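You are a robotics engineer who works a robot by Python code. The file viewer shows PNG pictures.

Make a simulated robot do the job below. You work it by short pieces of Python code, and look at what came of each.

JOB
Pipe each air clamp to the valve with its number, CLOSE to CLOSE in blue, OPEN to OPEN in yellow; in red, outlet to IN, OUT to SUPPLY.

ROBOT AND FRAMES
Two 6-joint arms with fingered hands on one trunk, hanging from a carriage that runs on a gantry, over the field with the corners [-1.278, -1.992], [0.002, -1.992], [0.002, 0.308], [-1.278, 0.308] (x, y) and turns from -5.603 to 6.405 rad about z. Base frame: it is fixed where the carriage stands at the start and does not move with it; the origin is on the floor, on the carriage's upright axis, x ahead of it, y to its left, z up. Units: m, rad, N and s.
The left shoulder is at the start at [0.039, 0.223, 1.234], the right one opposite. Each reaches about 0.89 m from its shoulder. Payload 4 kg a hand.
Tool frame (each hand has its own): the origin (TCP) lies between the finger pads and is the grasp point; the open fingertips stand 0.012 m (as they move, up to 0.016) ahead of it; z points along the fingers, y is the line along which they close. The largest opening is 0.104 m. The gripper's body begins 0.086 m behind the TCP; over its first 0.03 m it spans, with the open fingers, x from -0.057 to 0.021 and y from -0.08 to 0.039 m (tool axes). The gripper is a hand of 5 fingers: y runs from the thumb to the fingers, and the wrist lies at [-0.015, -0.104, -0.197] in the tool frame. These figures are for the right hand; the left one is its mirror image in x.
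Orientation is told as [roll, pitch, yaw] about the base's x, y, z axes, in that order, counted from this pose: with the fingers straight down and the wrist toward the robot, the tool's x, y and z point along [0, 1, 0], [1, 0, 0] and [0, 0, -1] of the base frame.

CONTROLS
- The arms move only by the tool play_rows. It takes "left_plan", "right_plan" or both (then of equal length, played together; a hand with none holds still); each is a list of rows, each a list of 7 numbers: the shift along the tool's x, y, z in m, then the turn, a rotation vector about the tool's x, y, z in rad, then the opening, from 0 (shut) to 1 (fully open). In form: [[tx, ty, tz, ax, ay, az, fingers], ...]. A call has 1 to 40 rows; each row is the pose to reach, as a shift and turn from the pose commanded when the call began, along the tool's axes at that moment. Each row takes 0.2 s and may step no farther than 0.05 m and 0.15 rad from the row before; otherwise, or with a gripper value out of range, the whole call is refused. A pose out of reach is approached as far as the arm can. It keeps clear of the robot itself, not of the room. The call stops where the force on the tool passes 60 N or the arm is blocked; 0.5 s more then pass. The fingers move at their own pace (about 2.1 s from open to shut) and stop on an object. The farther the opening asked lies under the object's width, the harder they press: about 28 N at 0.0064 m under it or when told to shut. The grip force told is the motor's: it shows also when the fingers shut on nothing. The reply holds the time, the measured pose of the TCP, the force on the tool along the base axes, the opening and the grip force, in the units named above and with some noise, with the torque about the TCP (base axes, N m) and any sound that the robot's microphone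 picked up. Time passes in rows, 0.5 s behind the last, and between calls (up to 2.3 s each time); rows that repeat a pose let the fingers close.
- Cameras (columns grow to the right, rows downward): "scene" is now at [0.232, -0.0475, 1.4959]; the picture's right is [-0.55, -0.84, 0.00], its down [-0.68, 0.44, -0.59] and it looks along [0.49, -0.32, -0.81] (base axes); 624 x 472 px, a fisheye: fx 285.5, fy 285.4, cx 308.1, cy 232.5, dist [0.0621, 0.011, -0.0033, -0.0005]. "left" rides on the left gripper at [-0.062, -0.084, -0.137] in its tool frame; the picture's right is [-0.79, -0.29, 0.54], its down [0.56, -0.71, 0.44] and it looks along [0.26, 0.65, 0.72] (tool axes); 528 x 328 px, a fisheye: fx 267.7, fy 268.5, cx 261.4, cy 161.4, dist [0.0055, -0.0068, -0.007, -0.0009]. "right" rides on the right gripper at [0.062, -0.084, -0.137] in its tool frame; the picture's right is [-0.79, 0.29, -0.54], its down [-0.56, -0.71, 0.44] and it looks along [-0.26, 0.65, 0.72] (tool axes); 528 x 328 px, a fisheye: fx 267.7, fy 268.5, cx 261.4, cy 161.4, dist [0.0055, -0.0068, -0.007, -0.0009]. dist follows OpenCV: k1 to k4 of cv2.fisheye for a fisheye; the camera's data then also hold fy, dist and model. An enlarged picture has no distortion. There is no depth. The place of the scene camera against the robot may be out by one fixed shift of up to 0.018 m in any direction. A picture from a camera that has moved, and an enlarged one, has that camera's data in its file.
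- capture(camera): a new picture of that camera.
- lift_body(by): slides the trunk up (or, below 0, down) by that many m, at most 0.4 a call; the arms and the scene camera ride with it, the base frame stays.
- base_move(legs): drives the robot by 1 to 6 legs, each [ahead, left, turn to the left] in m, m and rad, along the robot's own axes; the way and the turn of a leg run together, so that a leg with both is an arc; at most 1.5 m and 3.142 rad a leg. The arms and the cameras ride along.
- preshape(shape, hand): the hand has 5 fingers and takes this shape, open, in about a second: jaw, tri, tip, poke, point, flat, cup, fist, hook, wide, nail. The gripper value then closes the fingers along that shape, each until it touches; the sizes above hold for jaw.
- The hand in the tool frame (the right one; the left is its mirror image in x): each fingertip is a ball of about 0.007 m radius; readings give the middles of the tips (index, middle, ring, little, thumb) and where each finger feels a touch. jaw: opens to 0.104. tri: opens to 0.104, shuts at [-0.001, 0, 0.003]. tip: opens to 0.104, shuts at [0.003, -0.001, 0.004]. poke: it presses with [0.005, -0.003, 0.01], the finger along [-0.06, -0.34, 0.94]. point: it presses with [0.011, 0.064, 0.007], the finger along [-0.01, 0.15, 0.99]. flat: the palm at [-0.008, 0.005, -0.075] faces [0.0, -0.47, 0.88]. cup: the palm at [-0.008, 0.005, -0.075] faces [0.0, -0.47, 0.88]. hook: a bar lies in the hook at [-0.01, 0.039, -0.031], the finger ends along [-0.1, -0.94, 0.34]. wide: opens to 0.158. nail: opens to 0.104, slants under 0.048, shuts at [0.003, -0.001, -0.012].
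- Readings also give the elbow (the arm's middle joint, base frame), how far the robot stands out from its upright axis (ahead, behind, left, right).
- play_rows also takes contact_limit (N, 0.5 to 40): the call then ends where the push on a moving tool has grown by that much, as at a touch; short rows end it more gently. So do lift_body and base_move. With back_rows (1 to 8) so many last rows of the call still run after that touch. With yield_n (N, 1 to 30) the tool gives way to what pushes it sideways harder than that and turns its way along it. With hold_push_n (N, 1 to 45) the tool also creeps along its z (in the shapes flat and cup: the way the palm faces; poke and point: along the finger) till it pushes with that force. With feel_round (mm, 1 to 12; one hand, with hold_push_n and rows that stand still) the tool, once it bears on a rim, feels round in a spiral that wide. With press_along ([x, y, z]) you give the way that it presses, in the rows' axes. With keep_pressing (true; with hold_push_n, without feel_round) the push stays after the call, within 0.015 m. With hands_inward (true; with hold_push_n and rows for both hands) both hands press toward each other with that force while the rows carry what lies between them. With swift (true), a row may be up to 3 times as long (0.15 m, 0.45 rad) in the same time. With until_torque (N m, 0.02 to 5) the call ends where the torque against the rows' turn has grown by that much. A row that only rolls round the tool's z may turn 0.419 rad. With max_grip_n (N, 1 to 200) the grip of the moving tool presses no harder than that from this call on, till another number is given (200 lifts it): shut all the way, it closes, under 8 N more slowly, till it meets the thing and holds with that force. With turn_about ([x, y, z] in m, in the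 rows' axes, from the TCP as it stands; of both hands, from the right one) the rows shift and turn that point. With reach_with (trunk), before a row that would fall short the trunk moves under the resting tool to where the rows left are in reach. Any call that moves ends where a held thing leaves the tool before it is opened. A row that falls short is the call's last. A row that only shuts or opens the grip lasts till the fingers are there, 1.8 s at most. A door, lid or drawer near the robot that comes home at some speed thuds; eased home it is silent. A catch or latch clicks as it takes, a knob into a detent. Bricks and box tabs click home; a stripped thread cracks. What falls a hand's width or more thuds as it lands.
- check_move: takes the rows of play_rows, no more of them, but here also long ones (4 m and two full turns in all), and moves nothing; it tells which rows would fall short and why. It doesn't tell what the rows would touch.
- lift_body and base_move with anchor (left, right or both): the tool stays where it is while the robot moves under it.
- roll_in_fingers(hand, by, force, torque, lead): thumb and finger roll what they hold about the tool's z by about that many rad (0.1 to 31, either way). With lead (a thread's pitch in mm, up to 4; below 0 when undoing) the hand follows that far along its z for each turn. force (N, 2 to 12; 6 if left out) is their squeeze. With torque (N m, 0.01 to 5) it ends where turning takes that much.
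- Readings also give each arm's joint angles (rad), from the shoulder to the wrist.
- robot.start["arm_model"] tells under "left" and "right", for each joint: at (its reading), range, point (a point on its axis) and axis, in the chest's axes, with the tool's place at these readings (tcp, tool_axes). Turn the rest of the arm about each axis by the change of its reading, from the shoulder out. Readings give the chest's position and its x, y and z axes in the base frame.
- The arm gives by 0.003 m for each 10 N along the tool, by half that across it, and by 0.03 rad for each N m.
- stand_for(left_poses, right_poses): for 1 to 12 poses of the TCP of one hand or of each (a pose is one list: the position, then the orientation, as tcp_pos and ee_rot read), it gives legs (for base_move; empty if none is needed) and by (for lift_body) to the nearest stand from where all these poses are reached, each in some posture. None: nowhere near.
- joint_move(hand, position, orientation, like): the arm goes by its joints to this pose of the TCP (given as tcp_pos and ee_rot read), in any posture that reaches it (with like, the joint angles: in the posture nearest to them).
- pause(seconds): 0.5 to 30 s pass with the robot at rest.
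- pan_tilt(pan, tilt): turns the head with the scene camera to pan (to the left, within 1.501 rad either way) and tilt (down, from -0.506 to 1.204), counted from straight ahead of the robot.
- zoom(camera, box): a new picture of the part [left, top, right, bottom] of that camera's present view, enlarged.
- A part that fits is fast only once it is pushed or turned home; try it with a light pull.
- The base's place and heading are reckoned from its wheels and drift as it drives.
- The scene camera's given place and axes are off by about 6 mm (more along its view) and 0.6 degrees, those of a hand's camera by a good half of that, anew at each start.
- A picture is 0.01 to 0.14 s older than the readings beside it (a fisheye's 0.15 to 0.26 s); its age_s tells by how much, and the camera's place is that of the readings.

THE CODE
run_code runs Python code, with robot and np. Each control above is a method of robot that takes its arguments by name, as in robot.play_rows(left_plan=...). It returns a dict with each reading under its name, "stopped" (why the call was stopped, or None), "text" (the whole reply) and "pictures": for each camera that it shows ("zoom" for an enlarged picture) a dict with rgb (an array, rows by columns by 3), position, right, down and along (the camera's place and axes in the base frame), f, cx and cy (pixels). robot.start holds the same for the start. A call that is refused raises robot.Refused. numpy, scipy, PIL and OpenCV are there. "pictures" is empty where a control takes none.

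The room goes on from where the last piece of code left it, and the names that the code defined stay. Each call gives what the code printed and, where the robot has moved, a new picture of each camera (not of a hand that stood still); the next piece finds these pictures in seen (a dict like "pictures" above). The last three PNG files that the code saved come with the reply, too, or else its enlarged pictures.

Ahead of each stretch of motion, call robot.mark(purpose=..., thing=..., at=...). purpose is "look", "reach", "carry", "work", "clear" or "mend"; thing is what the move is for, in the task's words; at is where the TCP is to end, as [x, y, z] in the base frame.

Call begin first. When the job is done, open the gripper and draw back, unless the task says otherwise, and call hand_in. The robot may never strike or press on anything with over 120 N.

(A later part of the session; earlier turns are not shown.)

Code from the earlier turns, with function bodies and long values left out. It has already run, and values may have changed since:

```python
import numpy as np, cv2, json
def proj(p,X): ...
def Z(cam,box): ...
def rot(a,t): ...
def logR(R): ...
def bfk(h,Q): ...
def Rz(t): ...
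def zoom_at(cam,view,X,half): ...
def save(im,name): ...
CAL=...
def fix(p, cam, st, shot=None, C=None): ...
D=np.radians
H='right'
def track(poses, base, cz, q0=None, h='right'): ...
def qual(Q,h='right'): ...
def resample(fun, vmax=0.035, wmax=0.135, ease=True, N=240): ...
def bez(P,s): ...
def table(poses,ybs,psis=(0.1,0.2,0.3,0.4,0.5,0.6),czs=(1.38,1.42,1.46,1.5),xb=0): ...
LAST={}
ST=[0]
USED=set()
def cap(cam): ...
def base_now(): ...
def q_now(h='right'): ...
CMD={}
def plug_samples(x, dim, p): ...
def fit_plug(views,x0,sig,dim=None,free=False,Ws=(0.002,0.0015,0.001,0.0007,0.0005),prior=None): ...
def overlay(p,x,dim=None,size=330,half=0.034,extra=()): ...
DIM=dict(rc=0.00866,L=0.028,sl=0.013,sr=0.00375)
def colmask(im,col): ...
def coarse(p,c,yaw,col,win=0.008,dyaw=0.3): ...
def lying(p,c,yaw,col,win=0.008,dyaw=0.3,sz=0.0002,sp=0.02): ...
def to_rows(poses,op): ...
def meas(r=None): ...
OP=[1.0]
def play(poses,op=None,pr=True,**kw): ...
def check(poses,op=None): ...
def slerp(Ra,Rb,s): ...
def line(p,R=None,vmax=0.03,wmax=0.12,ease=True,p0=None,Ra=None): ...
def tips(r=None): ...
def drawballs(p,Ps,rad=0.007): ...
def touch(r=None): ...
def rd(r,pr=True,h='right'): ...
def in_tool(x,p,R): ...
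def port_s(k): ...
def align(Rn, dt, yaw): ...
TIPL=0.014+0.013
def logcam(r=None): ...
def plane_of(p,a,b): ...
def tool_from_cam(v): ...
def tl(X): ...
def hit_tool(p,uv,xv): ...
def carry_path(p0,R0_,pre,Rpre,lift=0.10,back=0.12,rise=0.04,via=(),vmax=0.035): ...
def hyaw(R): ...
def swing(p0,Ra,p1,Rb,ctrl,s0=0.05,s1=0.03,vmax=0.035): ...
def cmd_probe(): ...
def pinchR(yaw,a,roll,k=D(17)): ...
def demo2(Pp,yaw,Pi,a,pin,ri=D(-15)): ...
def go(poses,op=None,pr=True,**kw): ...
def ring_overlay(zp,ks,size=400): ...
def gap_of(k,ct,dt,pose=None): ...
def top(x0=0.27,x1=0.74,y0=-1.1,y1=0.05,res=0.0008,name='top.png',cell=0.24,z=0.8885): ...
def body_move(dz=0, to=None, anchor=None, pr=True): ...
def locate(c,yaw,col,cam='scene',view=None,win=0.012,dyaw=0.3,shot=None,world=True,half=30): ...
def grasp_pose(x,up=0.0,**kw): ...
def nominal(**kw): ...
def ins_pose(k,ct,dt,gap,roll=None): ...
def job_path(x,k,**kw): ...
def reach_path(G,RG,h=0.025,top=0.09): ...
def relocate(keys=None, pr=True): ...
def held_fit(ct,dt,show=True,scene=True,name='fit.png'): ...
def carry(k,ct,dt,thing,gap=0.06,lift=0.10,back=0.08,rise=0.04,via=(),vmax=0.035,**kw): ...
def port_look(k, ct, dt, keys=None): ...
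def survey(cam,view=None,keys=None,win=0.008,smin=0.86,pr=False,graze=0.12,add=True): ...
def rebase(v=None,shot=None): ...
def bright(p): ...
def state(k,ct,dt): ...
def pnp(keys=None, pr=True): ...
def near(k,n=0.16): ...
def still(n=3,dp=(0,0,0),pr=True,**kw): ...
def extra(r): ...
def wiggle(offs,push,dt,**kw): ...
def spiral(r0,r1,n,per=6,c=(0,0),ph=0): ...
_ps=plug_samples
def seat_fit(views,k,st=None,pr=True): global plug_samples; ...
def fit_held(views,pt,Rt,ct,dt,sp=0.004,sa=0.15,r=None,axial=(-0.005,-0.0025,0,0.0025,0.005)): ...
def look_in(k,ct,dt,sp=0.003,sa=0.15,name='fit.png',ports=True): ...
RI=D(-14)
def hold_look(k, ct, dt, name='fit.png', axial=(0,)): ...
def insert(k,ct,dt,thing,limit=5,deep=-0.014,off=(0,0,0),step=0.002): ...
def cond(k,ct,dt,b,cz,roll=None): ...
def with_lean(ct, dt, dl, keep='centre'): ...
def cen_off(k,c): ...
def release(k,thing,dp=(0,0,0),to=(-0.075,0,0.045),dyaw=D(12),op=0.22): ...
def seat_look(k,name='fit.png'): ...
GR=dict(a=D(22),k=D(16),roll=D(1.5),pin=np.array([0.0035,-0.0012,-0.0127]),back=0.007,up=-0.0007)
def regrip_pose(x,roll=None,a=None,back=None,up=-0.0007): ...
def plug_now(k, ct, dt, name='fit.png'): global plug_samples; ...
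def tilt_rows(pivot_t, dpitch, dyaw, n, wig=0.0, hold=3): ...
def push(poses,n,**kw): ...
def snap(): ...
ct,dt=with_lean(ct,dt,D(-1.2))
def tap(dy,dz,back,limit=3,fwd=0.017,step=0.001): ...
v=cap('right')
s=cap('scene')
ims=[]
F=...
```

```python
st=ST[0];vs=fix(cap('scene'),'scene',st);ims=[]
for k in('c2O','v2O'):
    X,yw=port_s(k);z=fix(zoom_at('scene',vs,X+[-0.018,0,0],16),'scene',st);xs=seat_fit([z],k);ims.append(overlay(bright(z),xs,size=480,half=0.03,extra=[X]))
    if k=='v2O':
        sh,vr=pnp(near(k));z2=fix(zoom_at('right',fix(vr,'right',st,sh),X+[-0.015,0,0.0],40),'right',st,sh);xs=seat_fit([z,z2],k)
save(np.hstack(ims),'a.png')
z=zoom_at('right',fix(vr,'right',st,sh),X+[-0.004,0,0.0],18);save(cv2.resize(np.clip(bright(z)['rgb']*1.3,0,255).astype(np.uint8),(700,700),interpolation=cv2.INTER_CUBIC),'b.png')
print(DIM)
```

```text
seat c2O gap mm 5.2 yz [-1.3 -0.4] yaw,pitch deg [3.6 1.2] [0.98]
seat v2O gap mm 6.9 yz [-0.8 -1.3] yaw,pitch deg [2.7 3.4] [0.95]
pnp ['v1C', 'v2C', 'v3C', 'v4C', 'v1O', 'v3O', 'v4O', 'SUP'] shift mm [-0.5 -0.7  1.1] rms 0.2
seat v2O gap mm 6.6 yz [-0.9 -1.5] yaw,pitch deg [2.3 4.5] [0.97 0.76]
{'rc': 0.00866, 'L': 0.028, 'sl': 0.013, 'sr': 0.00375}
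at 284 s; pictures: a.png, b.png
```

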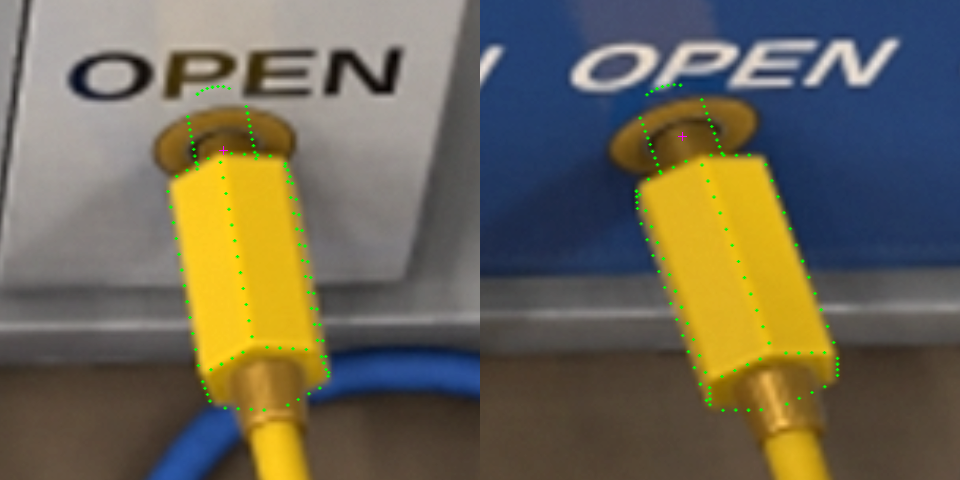

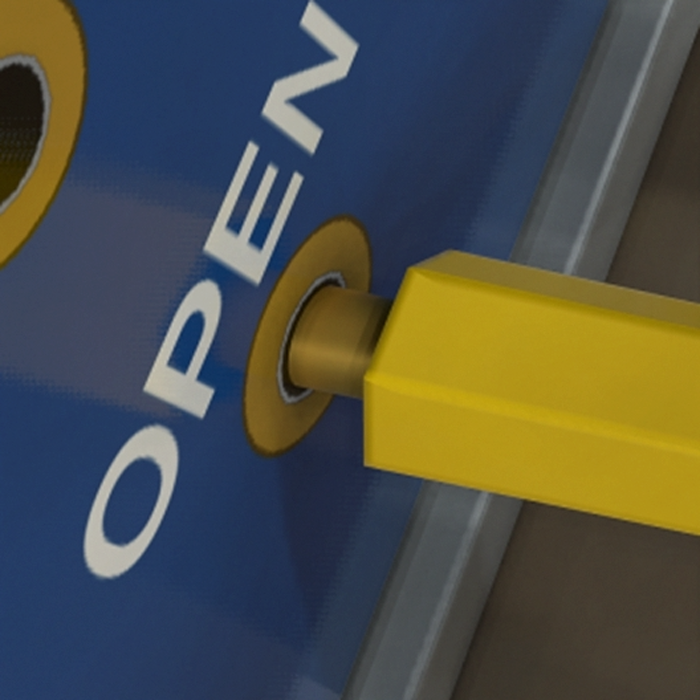

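```python
z=Z('right',[190,0,500,150]);save(np.clip(cv2.resize(bright(z)['rgb'],(1240,600),interpolation=cv2.INTER_CUBIC)*1.3,0,255).astype(np.uint8),'a.png')
import glob;print(sorted(glob.glob('*.png')))
print(H)
```

```text
['a.png', 'b.png', 'cross.png', 'fit.png', 'fit0.png', 'ports.png', 'r.png', 's.png', 'top.png', 'top0.png']
right
at 284 s; pictures: a.png
```

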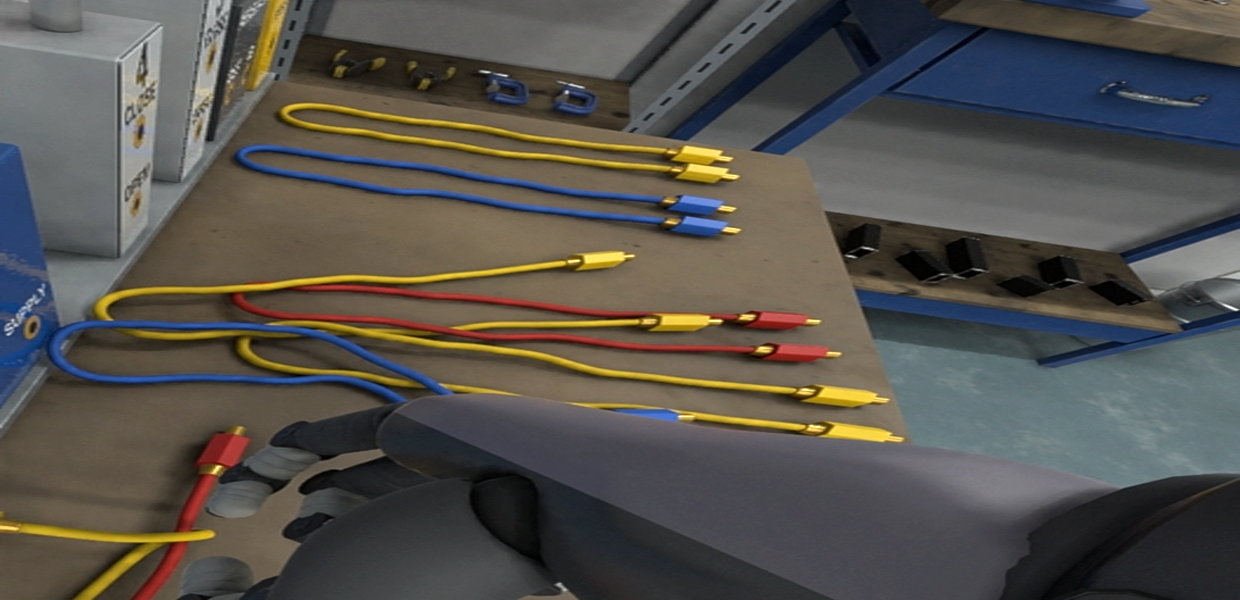

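```python
import os;print(os.getcwd())
from PIL import Image
for n in('cross.png','top0.png'):
    im=np.array(Image.open(n).convert('RGB'));print(n,im.shape);save(im,'x_'+n)
```

```text
/workdir/runs/start0
cross.png (743, 1143, 3)
top0.png (714, 1729, 3)
at 284 s; pictures: x_cross.png, x_top0.png
```

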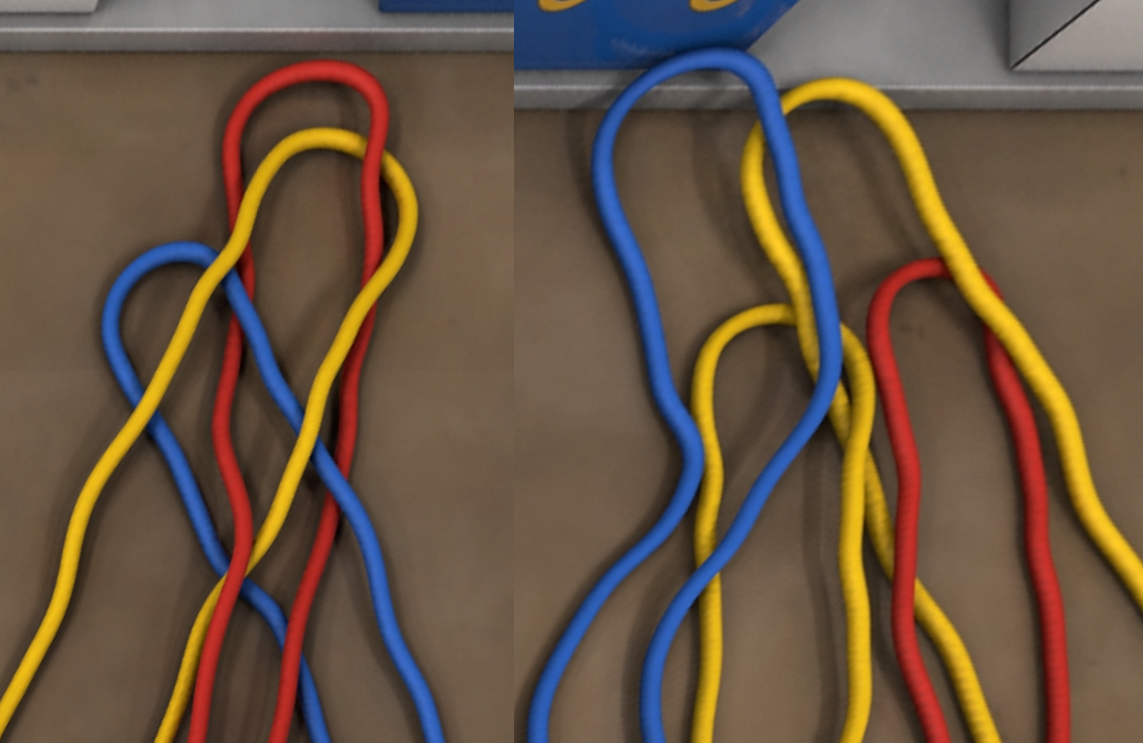

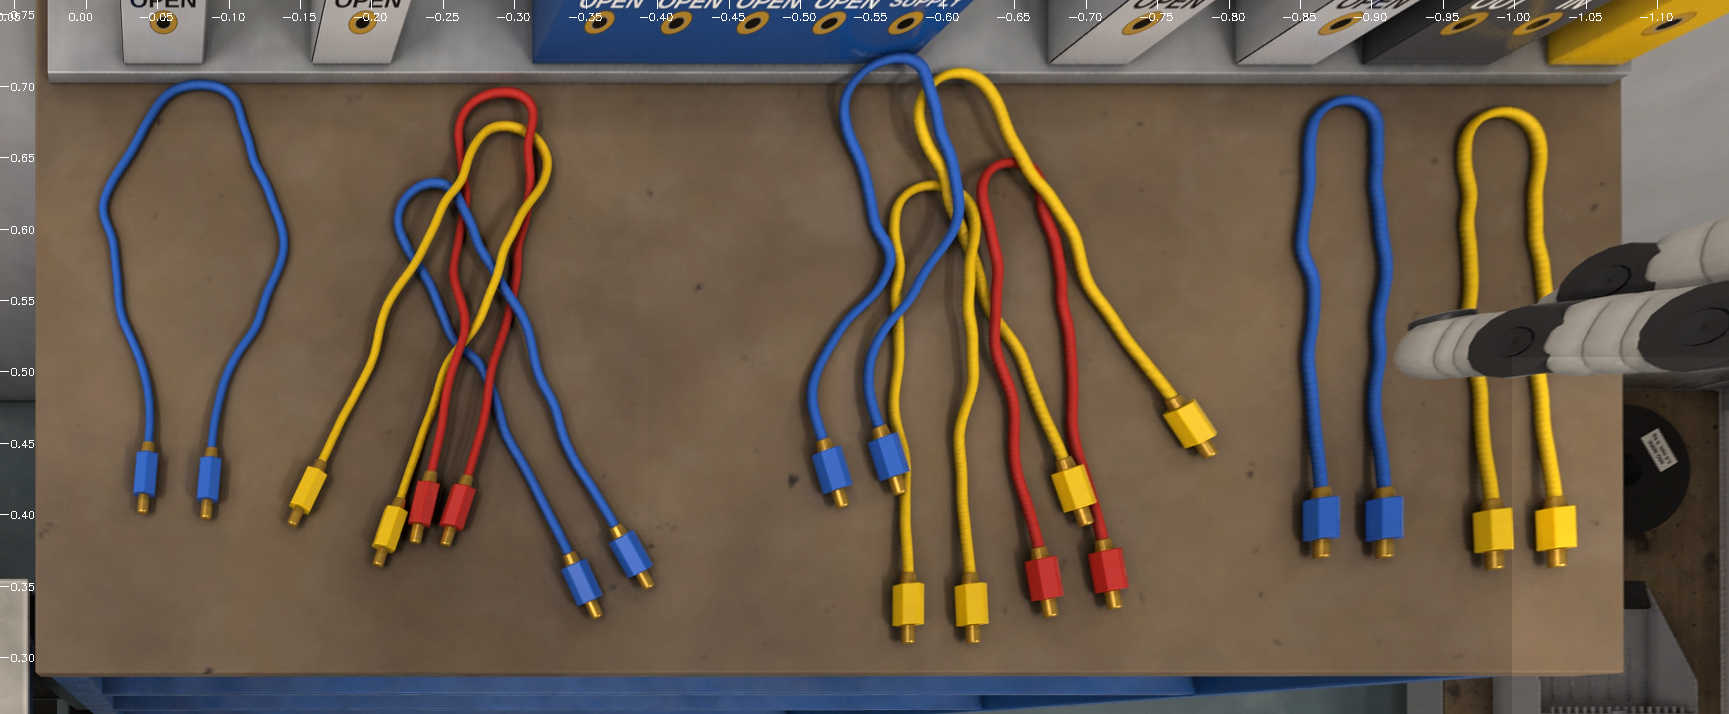

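```python
xYBR=np.array([0.335,-0.613,0.8885,D(180),0,0]);xRBL=np.array([0.355,-0.664,0.8885,D(185),0,0])
ybs=np.arange(-0.62,-0.29,0.04)
print('YB-R>c3O');table(job_path(xYBR,'c3O'),ybs,psis=(0.2,0.3,0.4,0.5,0.6),czs=(1.40,1.44,1.48))
print('RB-L>OUT');table(job_path(xRBL,'OUT'),ybs,psis=(0.2,0.3,0.4,0.5,0.6),czs=(1.40,1.44,1.48))
print('xb=-0.06');table(job_path(xYBR,'c3O'),ybs,psis=(0.2,0.3,0.4,0.5,0.6),czs=(1.40,1.44,1.48),xb=-0.06)
```

```text
YB-R>c3O
yb [-0.62 -0.58 -0.54 -0.5  -0.46 -0.42 -0.38 -0.34 -0.3 ] cz (1.4, 1.44, 1.48)
0.20  2 3 3 4 5 6 8 6 . |  2 4 5 5 6 7 4 . . |  1 4 5 3 . . . . .
0.30  4 4 5 6 6 6 . . . |  4 6 7 8 9 9 8 5 . |  5 7 8 9 9 6 . . .
0.40  5 5 5 5 0 . . . . |  6 7 7 7 8 5 . . . |  6 9 9 9 9 8 6 . .
0.50  4 4 4 . . . . . . |  6 6 6 6 2 . . . . |  8 9 9 8 6 4 2 . .
0.60  3 4 . . . . . . . |  6 6 5 1 . . . . . |  8 8 7 5 2 . . . .
RB-L>OUT
yb [-0.62 -0.58 -0.54 -0.5  -0.46 -0.42 -0.38 -0.34 -0.3 ] cz (1.4, 1.44, 1.48)
0.20  2 2 3 4 5 6 . . . |  4 4 4 5 4 . . . . |  5 3 . . . . . . .
0.30  3 4 5 7 2 . . . . |  5 6 6 7 9 6 . . . |  7 7 8 6 . . . . .
0.40  5 6 6 . . . . . . |  7 8 8 7 3 . . . . |  9 9 9 9 7 . . . .
0.50  5 4 . . . . . . . |  7 7 5 . . . . . . |  9 9 8 6 3 . . . .
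0.60  3 . . . . . . . . |  7 3 . . . . . . . |  8 6 4 1 . . . . .
xb=-0.06
yb [-0.62 -0.58 -0.54 -0.5  -0.46 -0.42 -0.38 -0.34 -0.3 ] cz (1.4, 1.44, 1.48)
0.20  . . . . . . . . . |  . . . . . . . . . |  . . . . . . . . .
0.30  4 4 5 6 4 . . . . |  . . . . . . . . . |  . . . . . . . . .
0.40  6 6 7 8 9 1 . . . |  6 7 7 5 . . . . . |  . . . . . . . . .
0.50  6 7 7 5 . . . . . |  9 9 9 9 7 . . . . |  4 4 3 . . . . . .
0.60  6 6 1 . . . . . . |  8 8 8 4 . . . . . |  9 9 9 8 4 . . . .
at 284 s; pictures: none, as the robot has not moved
```

```python
G,RG=grasp_pose(xYBR)
robot.mark(purpose='reach',thing='yellow hose for clamp 3 OPEN',at=G.tolist())
body_move(0,to=(0,-0.50,0.32))
sh,view=relocate()
x,z=locate([0.335,-0.613],D(180),'y',view=view)
top(0.27,0.74,-1.1,-0.3,res=0.0008,name='top.png')
```

```text
t 286.6 stop None | tcp [ 0.4957 -1.0119  0.9543] F [-0.2, 0.6, 1.2] w 0.0234 g 0.0 q [-0.44  1.02  1.69  0.53 -1.25  2.7 ] cz 1.4411
   base [-0.0172 -0.4999  0.315 ]
   aim-meas [-0.1  0.5 -0.6] [-3.3 -0.7  1.2]
stand 4 ports ['v4C', 'v3C', 'v2C', 'v1C', 'c4C', 'v4O', 'v3O', 'SUP', 'c1C', 'v1O', 'c3C', 'c4O', 'c1O', 'c2C', 'c3O', 'OUT', 'IN', 'AIR'] drift mm [ 0.4 -0.6  1. ] was [ 1.  -2.6  2. ] rms px 0.21
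plug scene [ 0.3391 -0.6121  0.8883] yaw 183.1 pitch -0.1 inl 0.93 score 1.34
at 287 s; pictures: scene, right, left, top.png
```

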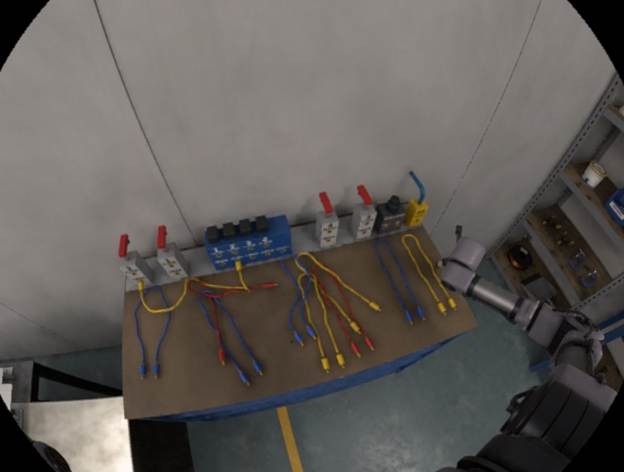

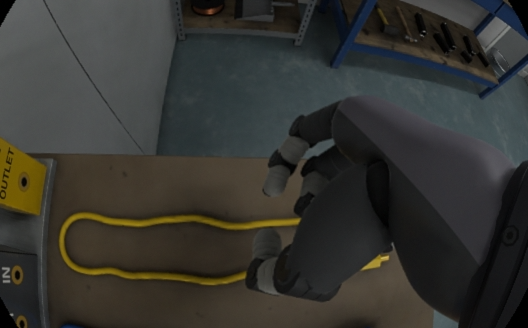

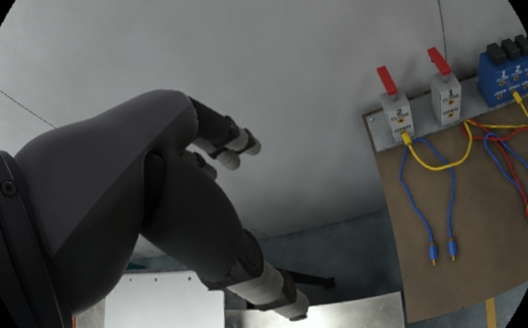

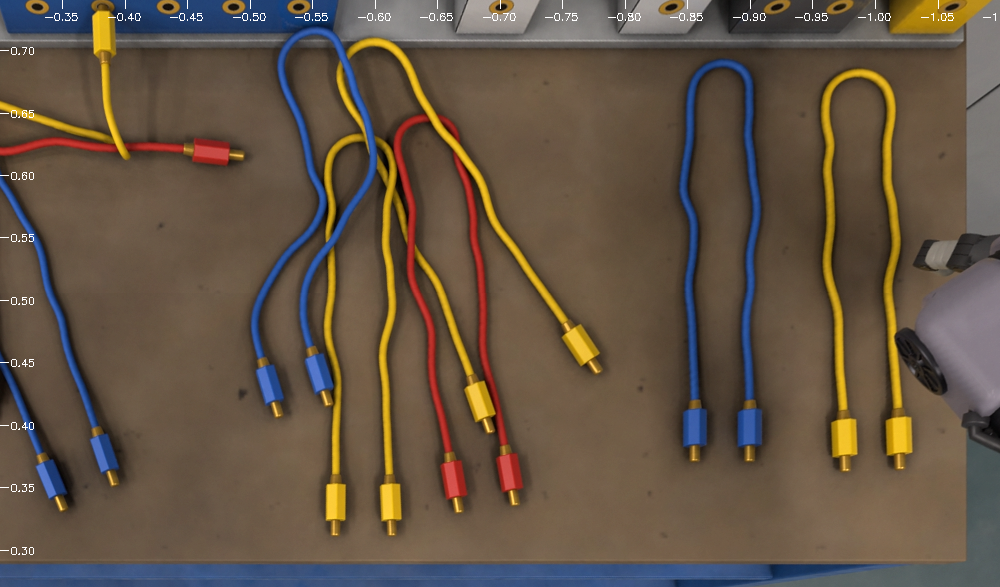

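```python
def reach(x,col,thing,op=0.22,h=0.025,path=None,**kw):
    G,RG=grasp_pose(x,**kw);poses=path or reach_path(G,RG,h);b,cz=base_now();q=qual(track(poses+[(G,RG)],b,cz,q_now()));print('rows',len(poses),'qual',q)
    if q[0]<0.05:raise RuntimeError('poor path')
    robot.mark(purpose='reach',thing=thing,at=G.tolist())
    r=go(poses,op);logcam();return hover_look(x,col)
def hover_look(x,col):
    pa,Ra=CMD['p'].copy(),CMD['R'].copy();v=rebase()
    print('   camera pose - aim mm',np.round((CMD['p']-pa)*1000,1),np.round(logR(CMD['R']@Ra.T)*1000,1))
    x2,z=locate(x[:2],x[3],col,cam='right',view=v,win=0.006,dyaw=0.12,world=False,half=55)
    print('   vs scene mm',np.round((x2-x)[:3]*1000,1),'deg %.1f'%np.degrees(x2[3]-x[3]))
    save(overlay(bright(z),x2,size=360,half=0.036),'fit.png');return x2
x1=reach(x,'y','yellow hose for clamp 3 OPEN')
```

```text
rows 28 qual (-9, 9)
Traceback (most recent call last):
  File "code113", line 12, in <module>
    x1=reach(x,'y','yellow hose for clamp 3 OPEN')
  File "code113", line 3, in reach
    if q[0]<0.05:raise RuntimeError('poor path')
                 ^^^^^^^^^^^^^^^^^^^^^^^^^^^^^^^
RuntimeError: poor path
at 287 s; pictures: none, as the robot has not moved
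```

```python
G,RG=grasp_pose(x);poses=reach_path(G,RG);b,cz=base_now()
print(np.degrees([hyaw(CMD['R']),hyaw(RG)]))
for n in range(3,len(poses)+1,3):
    Q=track(poses[:n],b,cz,q_now());print(n,poses[n-1][0],None if Q is None else np.round(Q[-1],2))
print(check(poses,0.22)[:400]);print(np.round(track([(G,RG)],b,cz),2))
print([ (j['range']) for j in robot.start['arm_model']['right']['joints']] if 'joints' in robot.start['arm_model']['right'] else robot.start['arm_model']['right'])
```

```text
[-21.6179 168.4193]
3 [ 0.4657 -0.9853  0.9557] [-0.73  1.18  1.84  0.47 -1.03  2.75]
6 [ 0.4456 -0.9467  0.958 ] None
9 [ 0.4295 -0.9072  0.9597] None
12 [ 0.4151 -0.8667  0.9606] None
15 [ 0.4016 -0.8249  0.9606] None
18 [ 0.3885 -0.7814  0.9593] None
21 [ 0.3755 -0.7351  0.9559] None
24 [ 0.3617 -0.6825  0.948 ] None
27 [ 0.3449 -0.6143  0.9123] None
right hand would fall short: row 5, 6, 7, 8, 9, 10, 11, 12, 13, 14, 15, 16, 17, 18 (row 5: the arm can't take that pose from this posture; short by 0.008 m and 0.087 rad; another posture of the arm reaches the last pose; with reach_with the robot looks for a place from which the rows are in reach)
right fingertips at the last pose, as now bent (base frame): [[0.347, -0.592, 0.913], [0.373, -0.618,
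[[-0.12  0.22  1.77  0.9  -1.61 -0.82]]
{'at': [0.94405, 1.77622, 0.0, 2.10434, -1.24442, 1.72508, -2.61363], 'range': [[-1.15192, 2.96706], [-0.40143, 2.56563], [0.0, 0.0], [0.03491, 2.51327], [-2.86234, 2.86234], [-2.00713, 2.00713], [-3.00197, 3.00197]], 'point': [[0.04, -0.1523, 0.0], [0.04, -0.223, 0.0], [0.0229, -0.3241, 0.0124], [0.0009, -0.5599, 0.0657], [0.0639, -0.5362, 0.1442], [0.1624, -0.3776, 0.2589], [0.1955, -0.3776, 0.215]], 'axis': [[0.0, -1.0, 0.0], [-0.5865, 0.0, -0.8099], [0.0, 0.0, 0.0], [-0.7929, 0.2039, 0.5742], [0.589, 0.4978, 0.6366], [-0.402, 0.8638, -0.3036], [0.6022, -0.0003, -0.7983]], 'slides': [False, False, False, False, False, False, False], 'tcp': [0.267, -0.3627, 0.0617], 'tool_axes': [[0.0001, 1.0, -0.0003], [1.0, -0.0001, 0.0005], [0.0005, -0.0003, -1.0]]}
at 287 s; pictures: scene
```

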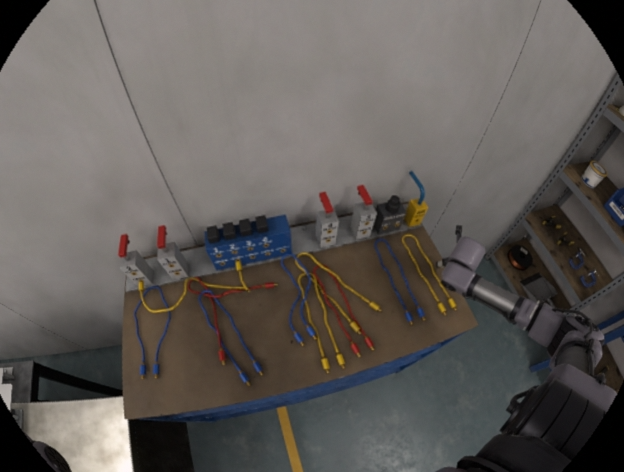

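```python
def fkw(q,b,cz):
    pc,Rc,_,_=bfk('right',np.array([q]));Rb=Rz(b[2]);return Rb@pc[0]+[b[0],b[1],cz],Rb@Rc[0]
def jpath(p1,R1,bump=0.04,p0=None,Ra=None,q0=None,zmin=None,vmax=0.035):
    b,cz=base_now();p0=CMD['p'].copy() if p0 is None else p0;Ra=CMD['R'].copy() if Ra is None else Ra
    q0=track([(p0,Ra)],b,cz,q_now() if q0 is None else q0)[0];q1=track([(p1,R1)],b,cz)[0]
    def f(s):
        p,R=fkw(q0+(q1-q0)*s,b,cz);pl=p0+(p1-p0)*s;p=0.5*(p+pl);p[2]=pl[2]+bump*6.75*s*s*(1-s)
        return (p1,R1) if s>=1 else (p,R)
    return resample(f,vmax,0.135,N=60)
def show_path(poses):
    P=np.array([p for p,R in poses]);print(np.round(P[::max(1,len(P)//8)],3).tolist())
G,RG=grasp_pose(x);poses=jpath(G+[0,0,0.025],RG);show_path(poses)
x1=reach(x,'y','yellow hose for clamp 3 OPEN',path=poses)
```

```text
[[0.492, -1.005, 0.953], [0.47, -0.957, 0.951], [0.446, -0.906, 0.953], [0.423, -0.856, 0.957], [0.402, -0.809, 0.96], [0.384, -0.765, 0.96], [0.37, -0.723, 0.955], [0.358, -0.682, 0.942], [0.349, -0.641, 0.921], [0.344, -0.611, 0.9]]
rows 28 qual (np.float64(0.34), 0.15)
t 292.6 stop None | tcp [ 0.3456 -0.6117  0.9011] F [0.2, 0.6, 0.4] w 0.0234 g 0.2 q [-0.13  0.25  1.86  0.92 -1.65 -0.74] cz 1.4409
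   off aim mm [ 1.3 -0.4  1.6] mrad [ 0.4  1.9 -6.8]
   camera pose - aim mm [2.2 0.3 0.7] [ 1.3  1.4 -2.9]
plug right [ 0.3401 -0.6132  0.8882] yaw 182.9 pitch -0.8 inl 0.77 score 1.19
   vs scene mm [ 1.  -1.1 -0.1] deg -0.2
at 293 s; pictures: scene, right, fit.png
```

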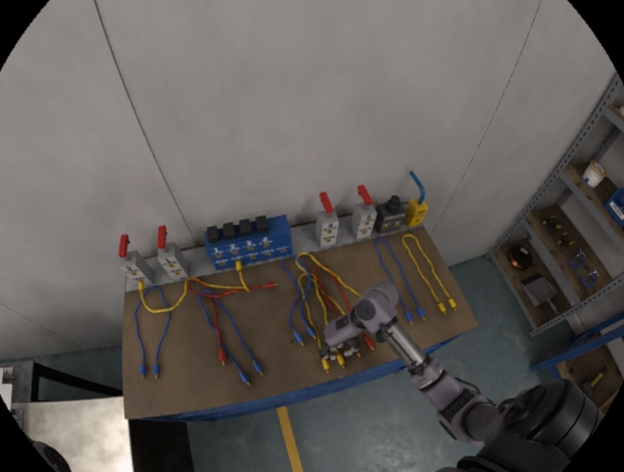

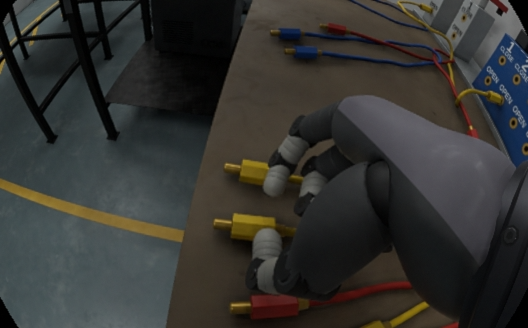

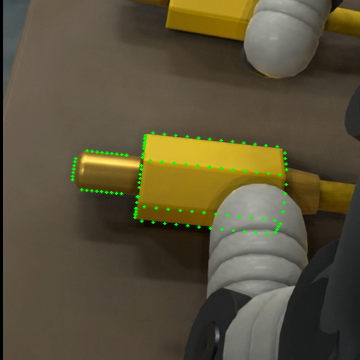

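```python
def descend(x,**kw):
    G,RG=grasp_pose(x,**kw);p0=CMD['p'].copy();Ra=CMD['R'].copy()
    poses=resample(lambda s:(bez([p0,G+[0,0,0.016],G],s),slerp(Ra,RG,min(1,2*s))),0.009,0.05,N=20)+[(G,RG)]*2
    r=go(poses,None,pr=False);print('t',r['time'],r['stopped'] or '','tcp',r['right_tcp_pos'],'aim',np.round(G,4),'mean F',r.get('right_mean force'),'T',r['right_torque']);touch();return r
def hb(name='fit.png',size=440):
    z=Z('right',[205,140,335,310]);save(cv2.resize(np.clip(bright(z)['rgb']*1.4,0,255).astype(np.uint8),(size*130//170,size),interpolation=cv2.INTER_AREA),name)
r=descend(x1);hb()
```

```text
t 294.1  tcp [0.3443, -0.6133, 0.8752] aim [ 0.3452 -0.6124  0.8744] mean F [-0.06, -0.24, 0.52] T [0.05, -0.01, -0.04]
   tips [[0.0079, 0.0182, -0.0121], [-0.0096, -0.0039, -0.0483], [0.0007, -0.0183, -0.0133]] touch None
at 294 s; pictures: scene, right, fit.png
```

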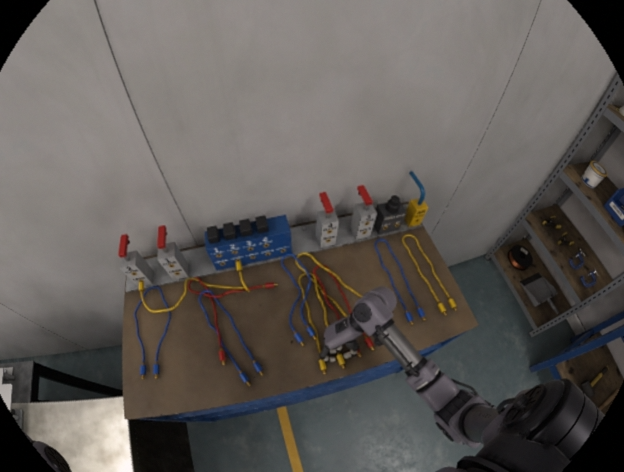

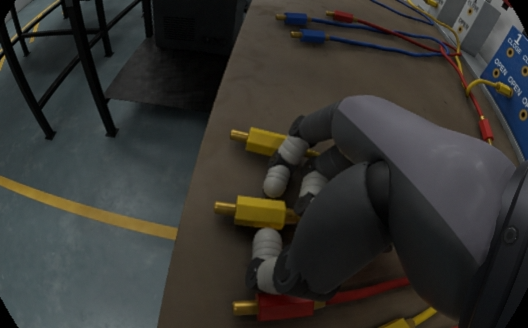

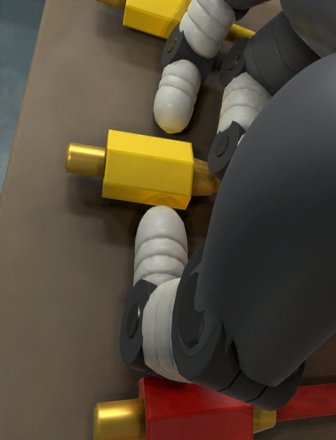

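```python
def shut(dz=-0.001):
    p=CMD['p']+[0,0,dz];Rn=CMD['R'].copy()
    r=play([(p,Rn)]*4,[OP[0],0,0,0],pr=False);print('t',r['time'],r['stopped'] or '','tcp',r['right_tcp_pos'],'F',r['right_ft_force'],r.get('right_mean force'),'w',r['right_width'],'grip',r['right_grip_force'],extra(r));touch();return r
HB=[210,170,300,260]
def inhand(ct,dt,sp=0.003,sa=0.15,name='fit.png',axial=(-0.0025,0,0.0025),ret=False):
    vr=cap('right');pt,Rt=tool_from_cam(vr);z=fix(Z('right',HB),'right',ST[0])
    x,inl=fit_held([z],pt,Rt,ct,dt,sp=sp,sa=sa,axial=axial);c,d=in_tool(x,pt,Rt)
    print('held',c,d,'tip',c+TIPL*d,'inl %.2f'%inl[0],'lean %.1f skew %.1f'%(np.degrees(np.arcsin(d[2])),np.degrees(np.arctan2(-d[1],d[0]))),'world',np.round(x[:3],4),np.round(np.degrees(x[3:]),1))
    if name:save(overlay(bright(z),x,size=400,half=0.028),name)
    return c,d
r=shut()
ct,dt=nominal();print('nominal',ct,dt);ct,dt=inhand(ct,dt)
```

```text
t 295.4  tcp [0.3437, -0.6123, 0.8756] F [-1.0, -0.5, 2.6] [-0.65, -0.28, 2.44] w 0.0135 grip 17.1 []
   tips [[0.0067, 0.0094, -0.014], [-0.0096, -0.0028, -0.0515], [-0.0008, -0.0154, -0.0148]] touch [[0.0064, 0.0043, -0.0148], None, None, None, [0.0006, -0.0102, -0.0111]]
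nominal [ 0.0096 -0.003  -0.0099] [ 0.8782 -0.2518  0.4067]
held [ 0.0084 -0.0045 -0.0113] [ 0.8643 -0.2912  0.4102] tip [ 0.0318 -0.0124 -0.0002] inl 0.82 lean 24.2 skew 18.6 world [ 0.3398 -0.6144  0.8883] [-175.    -0.3   15.7]
at 295 s; pictures: scene, right, fit.png
```

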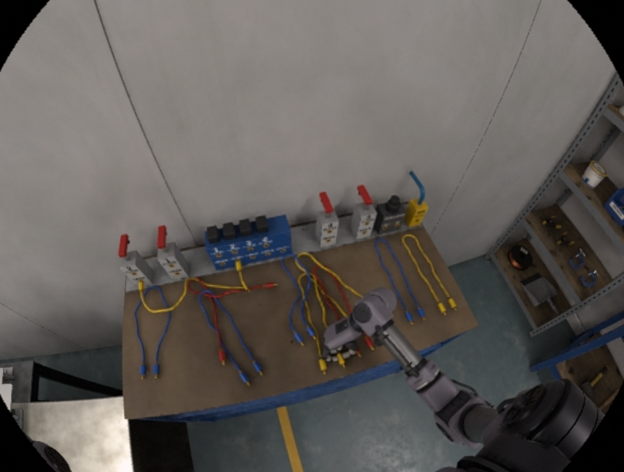

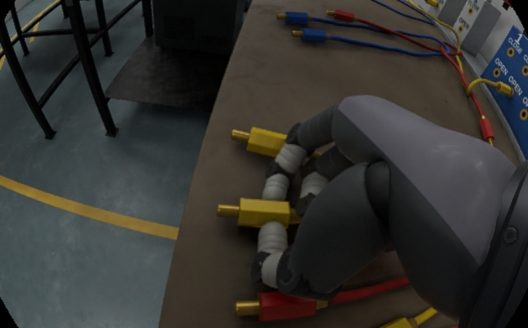

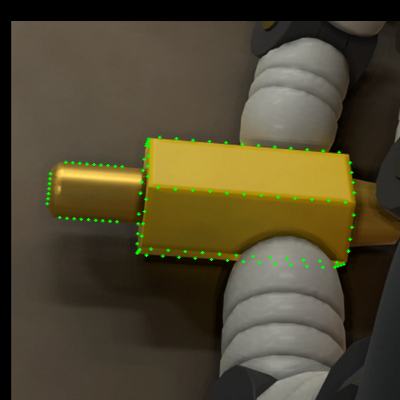

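```python
for ro in(-14,-7,0,7):
    pe,Re=ins_pose('c3O',ct,dt,-0.013,roll=D(ro));print(ro,'cam',np.round(pe+Re@[0.062,-0.084,-0.137],3),'wrist',np.round(pe+Re@[-0.015,-0.104,-0.197],3),'body corners',np.round([pe+Re@[0.021,y,-0.086] for y in(-0.08,0.039)],3).tolist())
vs=fix(cap('scene'),'scene',ST[0]);p,R=meas();z=zoom_at('scene',vs,p+R@[0.03,-0.05,-0.1],50);save(np.clip(cv2.resize(z['rgb'],(600,600))*1.3,0,255).astype(np.uint8),'a.png')
print(proj(fix(z,'scene',ST[0]),p+R@[0.062,-0.084,-0.137])*600/z['rgb'].shape[0])
z=zoom_at('scene',vs,np.array([0.74,-0.78,1.0]),70);save(np.clip(cv2.resize(z['rgb'],(600,600))*1.3,0,255).astype(np.uint8),'b.png')
```

```text
-14 cam [ 0.716 -0.796  1.08 ] wrist [ 0.631 -0.76   1.117] body corners [[0.7, -0.773, 1.021], [0.666, -0.879, 0.981]]
-7 cam [ 0.716 -0.777  1.076] wrist [ 0.631 -0.737  1.108] body corners [[0.7, -0.762, 1.015], [0.666, -0.872, 0.988]]
0 cam [ 0.716 -0.759  1.07 ] wrist [ 0.631 -0.715  1.097] body corners [[0.7, -0.751, 1.007], [0.666, -0.864, 0.993]]
7 cam [ 0.716 -0.742  1.062] wrist [ 0.631 -0.695  1.083] body corners [[0.7, -0.742, 0.998], [0.666, -0.856, 0.998]]
[367.5278 276.1241]
at 295 s; pictures: a.png, b.png
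```

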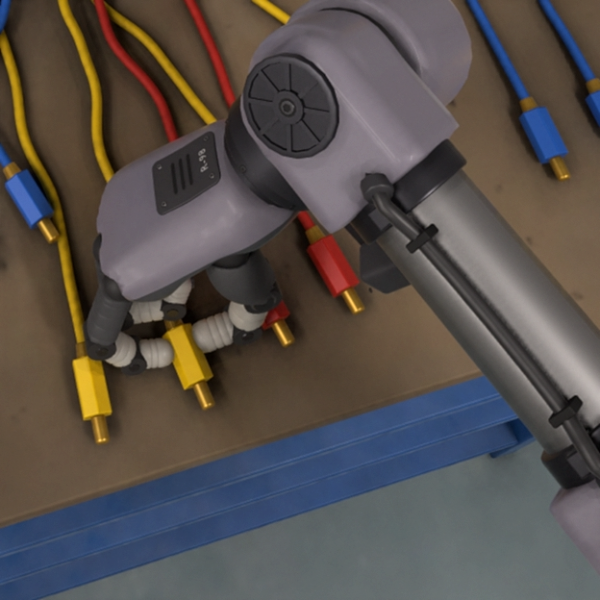

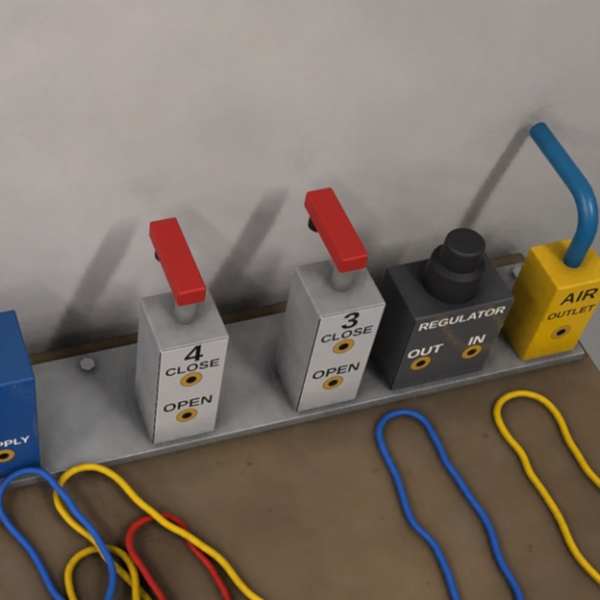

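```python
def look_in(k,ct,dt,sp=0.002,sa=0.12,name='fit.png',ports=True,axial=(-0.002,0,0.002)):
    if ports:sh,vr=pnp(near(k,0.2))
    else:sh,vr=None,cap('right')
    rebase(vr,sh);pt,Rt=CMD['p'],CMD['R'];st=ST[0]
    z=fix(Z('right',HB),'right',st,sh)
    x,inl=fit_held([z],pt,Rt,ct,dt,sp=sp,sa=sa,axial=axial);c,d=in_tool(x,pt,Rt)
    print('held',c,d,'tip',c+TIPL*d,'inl %.2f'%inl[0],'lean %.1f skew %.1f'%(np.degrees(np.arcsin(d[2])),np.degrees(np.arctan2(-d[1],d[0]))),'tip rel port',gap_of(k,c,d,(pt,Rt)),'axis deg',np.round(np.degrees([x[3]-port_s(k)[1],x[4]]),1))
    ims=[overlay(bright(z),x,size=400,half=0.028)]
    zs=fix(zoom_at('scene',fix(cap('scene'),'scene',st),x[:3]+[0.012,0,0],22),'scene',st);ims.append(overlay(bright(zs),x,size=400,half=0.045,extra=[port_s(k)[0]]))
    save(np.hstack(ims),name);return c,d
RI=D(-2);k='c3O'
r=carry(k,ct,dt,'yellow hose to clamp 3 OPEN',gap=0.03,lift=0.11,back=0.08,rise=0.05)
ct,dt=look_in(k,ct,dt)
```

```text
rows 27 qual (np.float64(0.38), 0.23) cam at end [ 0.7179 -0.7643  1.0721]
t 301.3 stop None | tcp [ 0.6495 -0.8228  0.9104] F [-1.0, -0.1, -0.8] w 0.0079 g 13.1 q [ 0.44  0.22  0.94 -0.41 -1.38  2.33] cz 1.4409
    right_touch: [[0.0049, 0.0044, -0.0127], -, -, -, [0.0003, -0.009, -0.0119]]
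   off aim mm [-1.6 -1.2 -0.7] mrad [ 4.9 -1.4 -2.2]
   tips [[0.0073, 0.0073, -0.0117], [-0.0099, -0.0023, -0.059], [-0.0019, -0.0146, -0.0135]] touch [[0.0049, 0.0044, -0.0127], None, None, None, [0.0003, -0.009, -0.0119]]
pnp ['c3C', 'c3O', 'OUT', 'IN'] shift mm [-0.8  0.3  2.1] rms 0.43
held [ 0.0064 -0.0041 -0.0087] [ 0.8703 -0.4062  0.2784] tip [ 0.0299 -0.015  -0.0011] inl 0.78 lean 16.2 skew 25.0 tip rel port [-33.9   3.9   2.4] axis deg [5.8 8.2]
at 301 s; pictures: scene, right, fit.png
```

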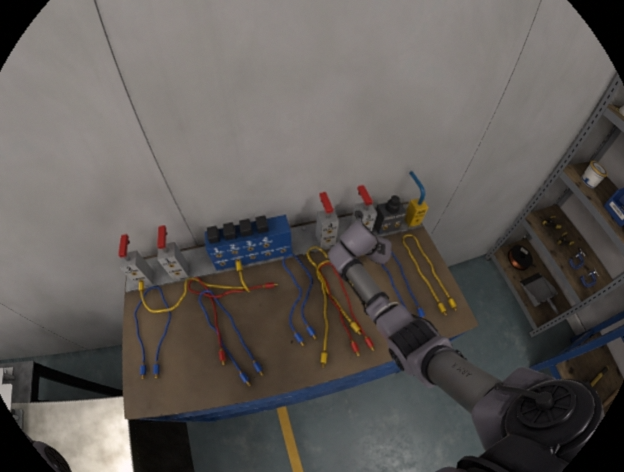

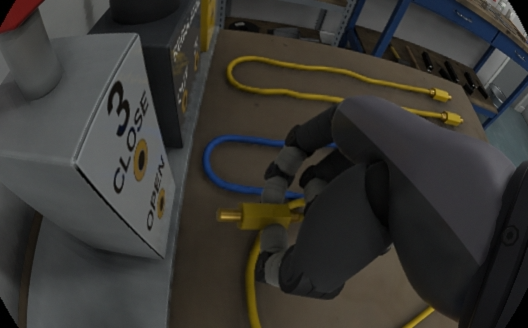

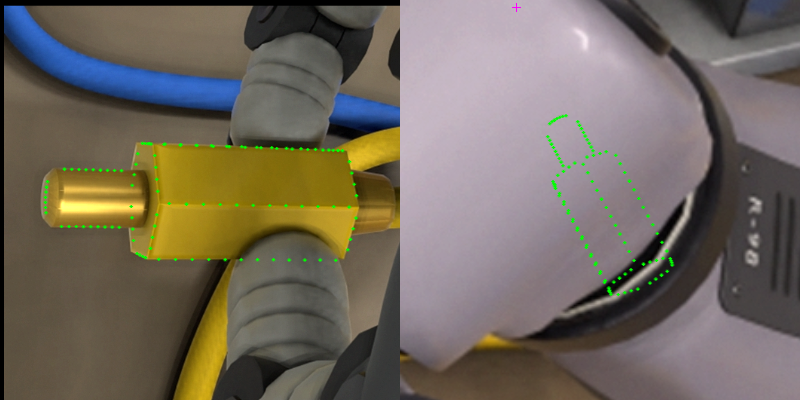

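```python
import time
vr=cap('right');pt,Rt=tool_from_cam(vr);z=fix(Z('right',HB),'right',ST[0]);print(z['rgb'].shape,z['f'])
c=pt+Rt@ct;d=Rt@dt;t0=time.time();res=[]
for dp in np.arange(-4,17,4):
    for ro in(0,0.35,0.7):
        x0=np.r_[c,np.arctan2(d[1],d[0]),np.arcsin(d[2])+D(dp),ro]
        x,_,inl=fit_plug([z],x0,np.r_[.003,.003,.003,.1,.002,.5],Ws=(0.002,0.001,0.0006))
        x,_,inl=fit_plug([z],x,np.r_[.005,.005,.005,.2,.2,.5],Ws=(0.0005,0.0003,0.0003));res.append((inl[0],x))
        c_,d_=in_tool(x,pt,Rt);print(dp,ro,'inl %.2f'%inl[0],np.round(c_*1000,1),'tip',np.round((c_+TIPL*d_)*1000,1),np.round(np.degrees(x[3:]),1))
print(time.time()-t0);res.sort(key=lambda a:-a[0]);save(overlay(bright(z),res[0][1],size=640,half=0.026),'fit.png')
```

```text
(528, 528, 3) 1476.6
-4 0 inl 0.75 [ 6.2 -3.8 -8.3] tip [ 29.6 -14.4   0. ] [ 5.3  6.5 22.6]
-4 0.35 inl 0.72 [ 6.2 -3.8 -8.4] tip [ 29.6 -14.5  -0.1] [ 5.3  6.4 22.6]
-4 0.7 inl 0.73 [ 6.3 -3.9 -8.4] tip [ 29.7 -14.5  -0.2] [ 5.3  6.6 22.5]
0 0 inl 0.80 [ 6.4 -4.  -8.5] tip [ 30.  -15.1  -1.2] [ 6.1  8.7 22.6]
0 0.35 inl 0.78 [ 6.3 -3.9 -8.3] tip [ 29.8 -14.8  -0.8] [ 5.9  8.2 22.6]
0 0.7 inl 0.76 [ 6.3 -3.8 -8.3] tip [ 29.7 -14.8  -0.7] [ 5.9  8.  22.7]
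4 0 inl 0.81 [ 6.7 -4.2 -8.9] tip [ 30.3 -16.   -3. ] [ 7.4 11.7 23. ]
4 0.35 inl 0.83 [ 6.6 -4.1 -8.8] tip [ 30.2 -15.8  -2.8] [ 7.3 11.7 22.9]
4 0.7 inl 0.83 [ 6.6 -4.2 -8.8] tip [ 30.2 -15.9  -2.9] [ 7.3 11.7 22.8]
8 0 inl 0.78 [ 6.4 -4.  -8.6] tip [ 30.  -15.6  -2.5] [ 7.2 11.2 23. ]
8 0.35 inl 0.77 [ 6.3 -3.8 -8.4] tip [ 29.9 -15.5  -2.2] [ 7.1 11.2 22.9]
8 0.7 inl 0.82 [ 6.6 -4.2 -8.8] tip [ 30.2 -15.9  -2.9] [ 7.3 11.7 22.9]
12 0 inl 0.80 [ 6.6 -4.1 -8.7] tip [ 30.2 -15.9  -2.9] [ 7.5 11.9 23.2]
12 0.35 inl 0.83 [ 6.6 -4.2 -8.8] tip [ 30.2 -15.9  -3. ] [ 7.3 12.  22.7]
12 0.7 inl 0.82 [ 6.6 -4.2 -8.8] tip [ 30.2 -15.9  -2.9] [ 7.3 11.7 23. ]
16 0 inl 0.69 [ 5.  -2.4 -6.7] tip [ 28.6 -15.2  -3.7] [ 9.9 17.9 24.5]
16 0.35 inl 0.71 [ 5.  -2.3 -6.6] tip [ 28.5 -15.2  -3.7] [10.  18.2 24.6]
16 0.7 inl 0.80 [ 6.6 -4.2 -8.8] tip [ 30.2 -15.9  -3.2] [ 7.4 12.2 23. ]
9.029994249343872
at 301 s; pictures: fit.png
```

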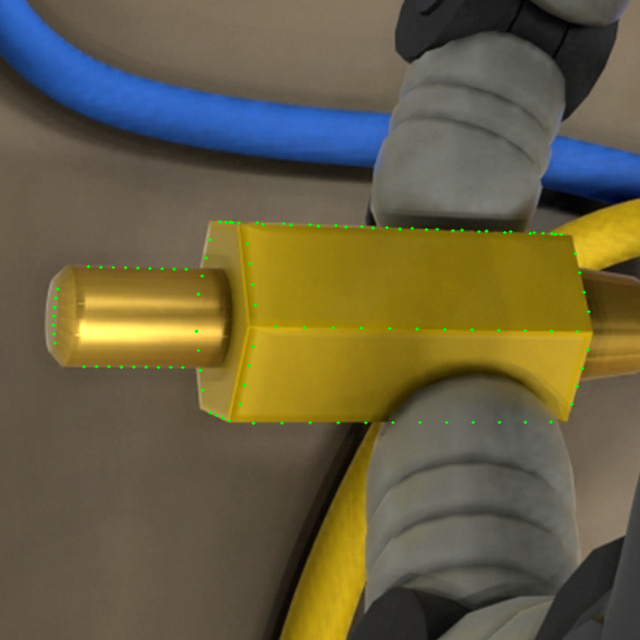

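```python
def fit_hand(ct,dt,sh=None,vr=None,dps=(-6,-3,0,3,6,10),nostem=False):
    global plug_samples
    vr=vr or cap('right');pt,Rt=tool_from_cam(fix(vr,'right',ST[0],sh,dict(CAL,right=np.zeros(6))));z=fix(Z('right',HB),'right',ST[0],sh)
    c=pt+Rt@ct;d=Rt@dt;res=[]
    if nostem:plug_samples=lambda x,dim,p:(lambda S:S[S[:,0]<2])(_ps(x,dim,p))
    try:
        ro=max(((fit_plug([z],np.r_[c,np.arctan2(d[1],d[0]),np.arcsin(d[2]),r_],np.r_[.003,.003,.003,.15,.1,.5],Ws=(0.003,0.002,0.001,0.0005))) for r_ in(0,0.35,0.7)),key=lambda a:a[2][0])[0]
        for dp in dps:
            x=ro+[0,0,0,0,D(dp),0]
            x,_,inl=fit_plug([z],x,np.r_[.003,.003,.003,.1,.002,.5],Ws=(0.0015,0.001,0.0006))
            x,_,inl=fit_plug([z],x,np.r_[.005,.005,.005,.2,.2,.5],Ws=(0.0005,0.0003,0.0003));res.append((inl[0],x))
    finally:plug_samples=_ps
    res.sort(key=lambda a:-a[0]);x=res[0][1];c,d=in_tool(x,pt,Rt)
    return c,d,x,z,(pt,Rt),[(round(i,2),round(float(np.degrees(x_[4])),1)) for i,x_ in res[:4]]
def look_in(k,ct,dt,name='fit.png',ports=True,nostem=False,base=True,size=420):
    if ports:sh,vr=pnp(near(k,0.2))
    else:sh,vr=None,cap('right')
    if base:rebase(vr,sh)
    c,d,x,z,pose,info=fit_hand(ct,dt,sh,vr,nostem=nostem)
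    print('held',np.round(c*1000,1),'tip',np.round((c+TIPL*d)*1000,1),'lean %.1f skew %.1f'%(np.degrees(np.arcsin(d[2])),np.degrees(np.arctan2(-d[1],d[0]))),'| tip rel port',gap_of(k,c,d,pose),'yaw,pitch',np.round(np.degrees([x[3]-port_s(k)[1],x[4]]),1),info)
    if name:save(overlay(bright(z),x,size=size,half=0.027),name)
    return c,d
def pinch_line(r=None):
    T=(r or LAST)['right_touch'];a,b=np.array(T[0]),np.array(T[4]);return (a+b)/2,(a-b)/np.linalg.norm(a-b)
def pivot(ct,dt,lean):
    m,_=pinch_line();ax=np.cross(dt,[0,0,1.]);ax/=np.linalg.norm(ax);Rr=rot(ax,lean-np.arcsin(dt[2]));return m+Rr@(ct-m),Rr@dt
ct,dt=in_tool(res[0][1],pt,Rt);ct2,dt2=pivot(ct,dt,D(22))
p1,R1=ins_pose(k,ct2,dt2,0.007);off=R1@((ct2+TIPL*dt2)-(ct+TIPL*dt));print('offset mm',np.round(off*1000,1),'turn deg',np.round(np.degrees(logR(R1@CMD['R'].T)),1),'shift',np.round((p1+off-CMD['p'])*1000,1))
robot.mark(purpose='carry',thing='yellow hose to clamp 3 OPEN',at=ins_pose(k,ct2,dt2,-0.008)[0].tolist())
r=go(line(p1+off,R1,vmax=0.012,wmax=0.06),0.0);logcam()
ct,dt=look_in(k,ct,dt)
```

```text
offset mm [ 0.  -0.2 -5.2] turn deg [-0.2  2.3 -7. ] shift [26.1 -1.  -2.9]
t 302.8 stop None | tcp [ 0.6762 -0.8229  0.9088] F [0.1, -0.2, -0.2] w 0.0078 g 12.7 q [ 0.66  0.21  0.56 -0.45 -1.32  2.45] cz 1.4409
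    right_touch: [[0.0049, 0.0058, -0.0138], -, -, -, [-0.0004, -0.0097, -0.0119]]
   off aim mm [ 1.6 -1.3 -1.1] mrad [-1.  -1.2  4.5]
pnp [] shift mm [0. 0. 0.] rms None
held [ 6.2 -3.6 -7.5] tip [ 30.  -14.9  -1.6] lean 12.5 skew 25.5 | tip rel port [-6.1 -1.9 -2.7] yaw,pitch [-0.2  9.5] [(0.82, 9.5), (0.81, 7.7), (0.8, 7.4), (0.78, 7.8)]
at 303 s; pictures: scene, right, fit.png
```

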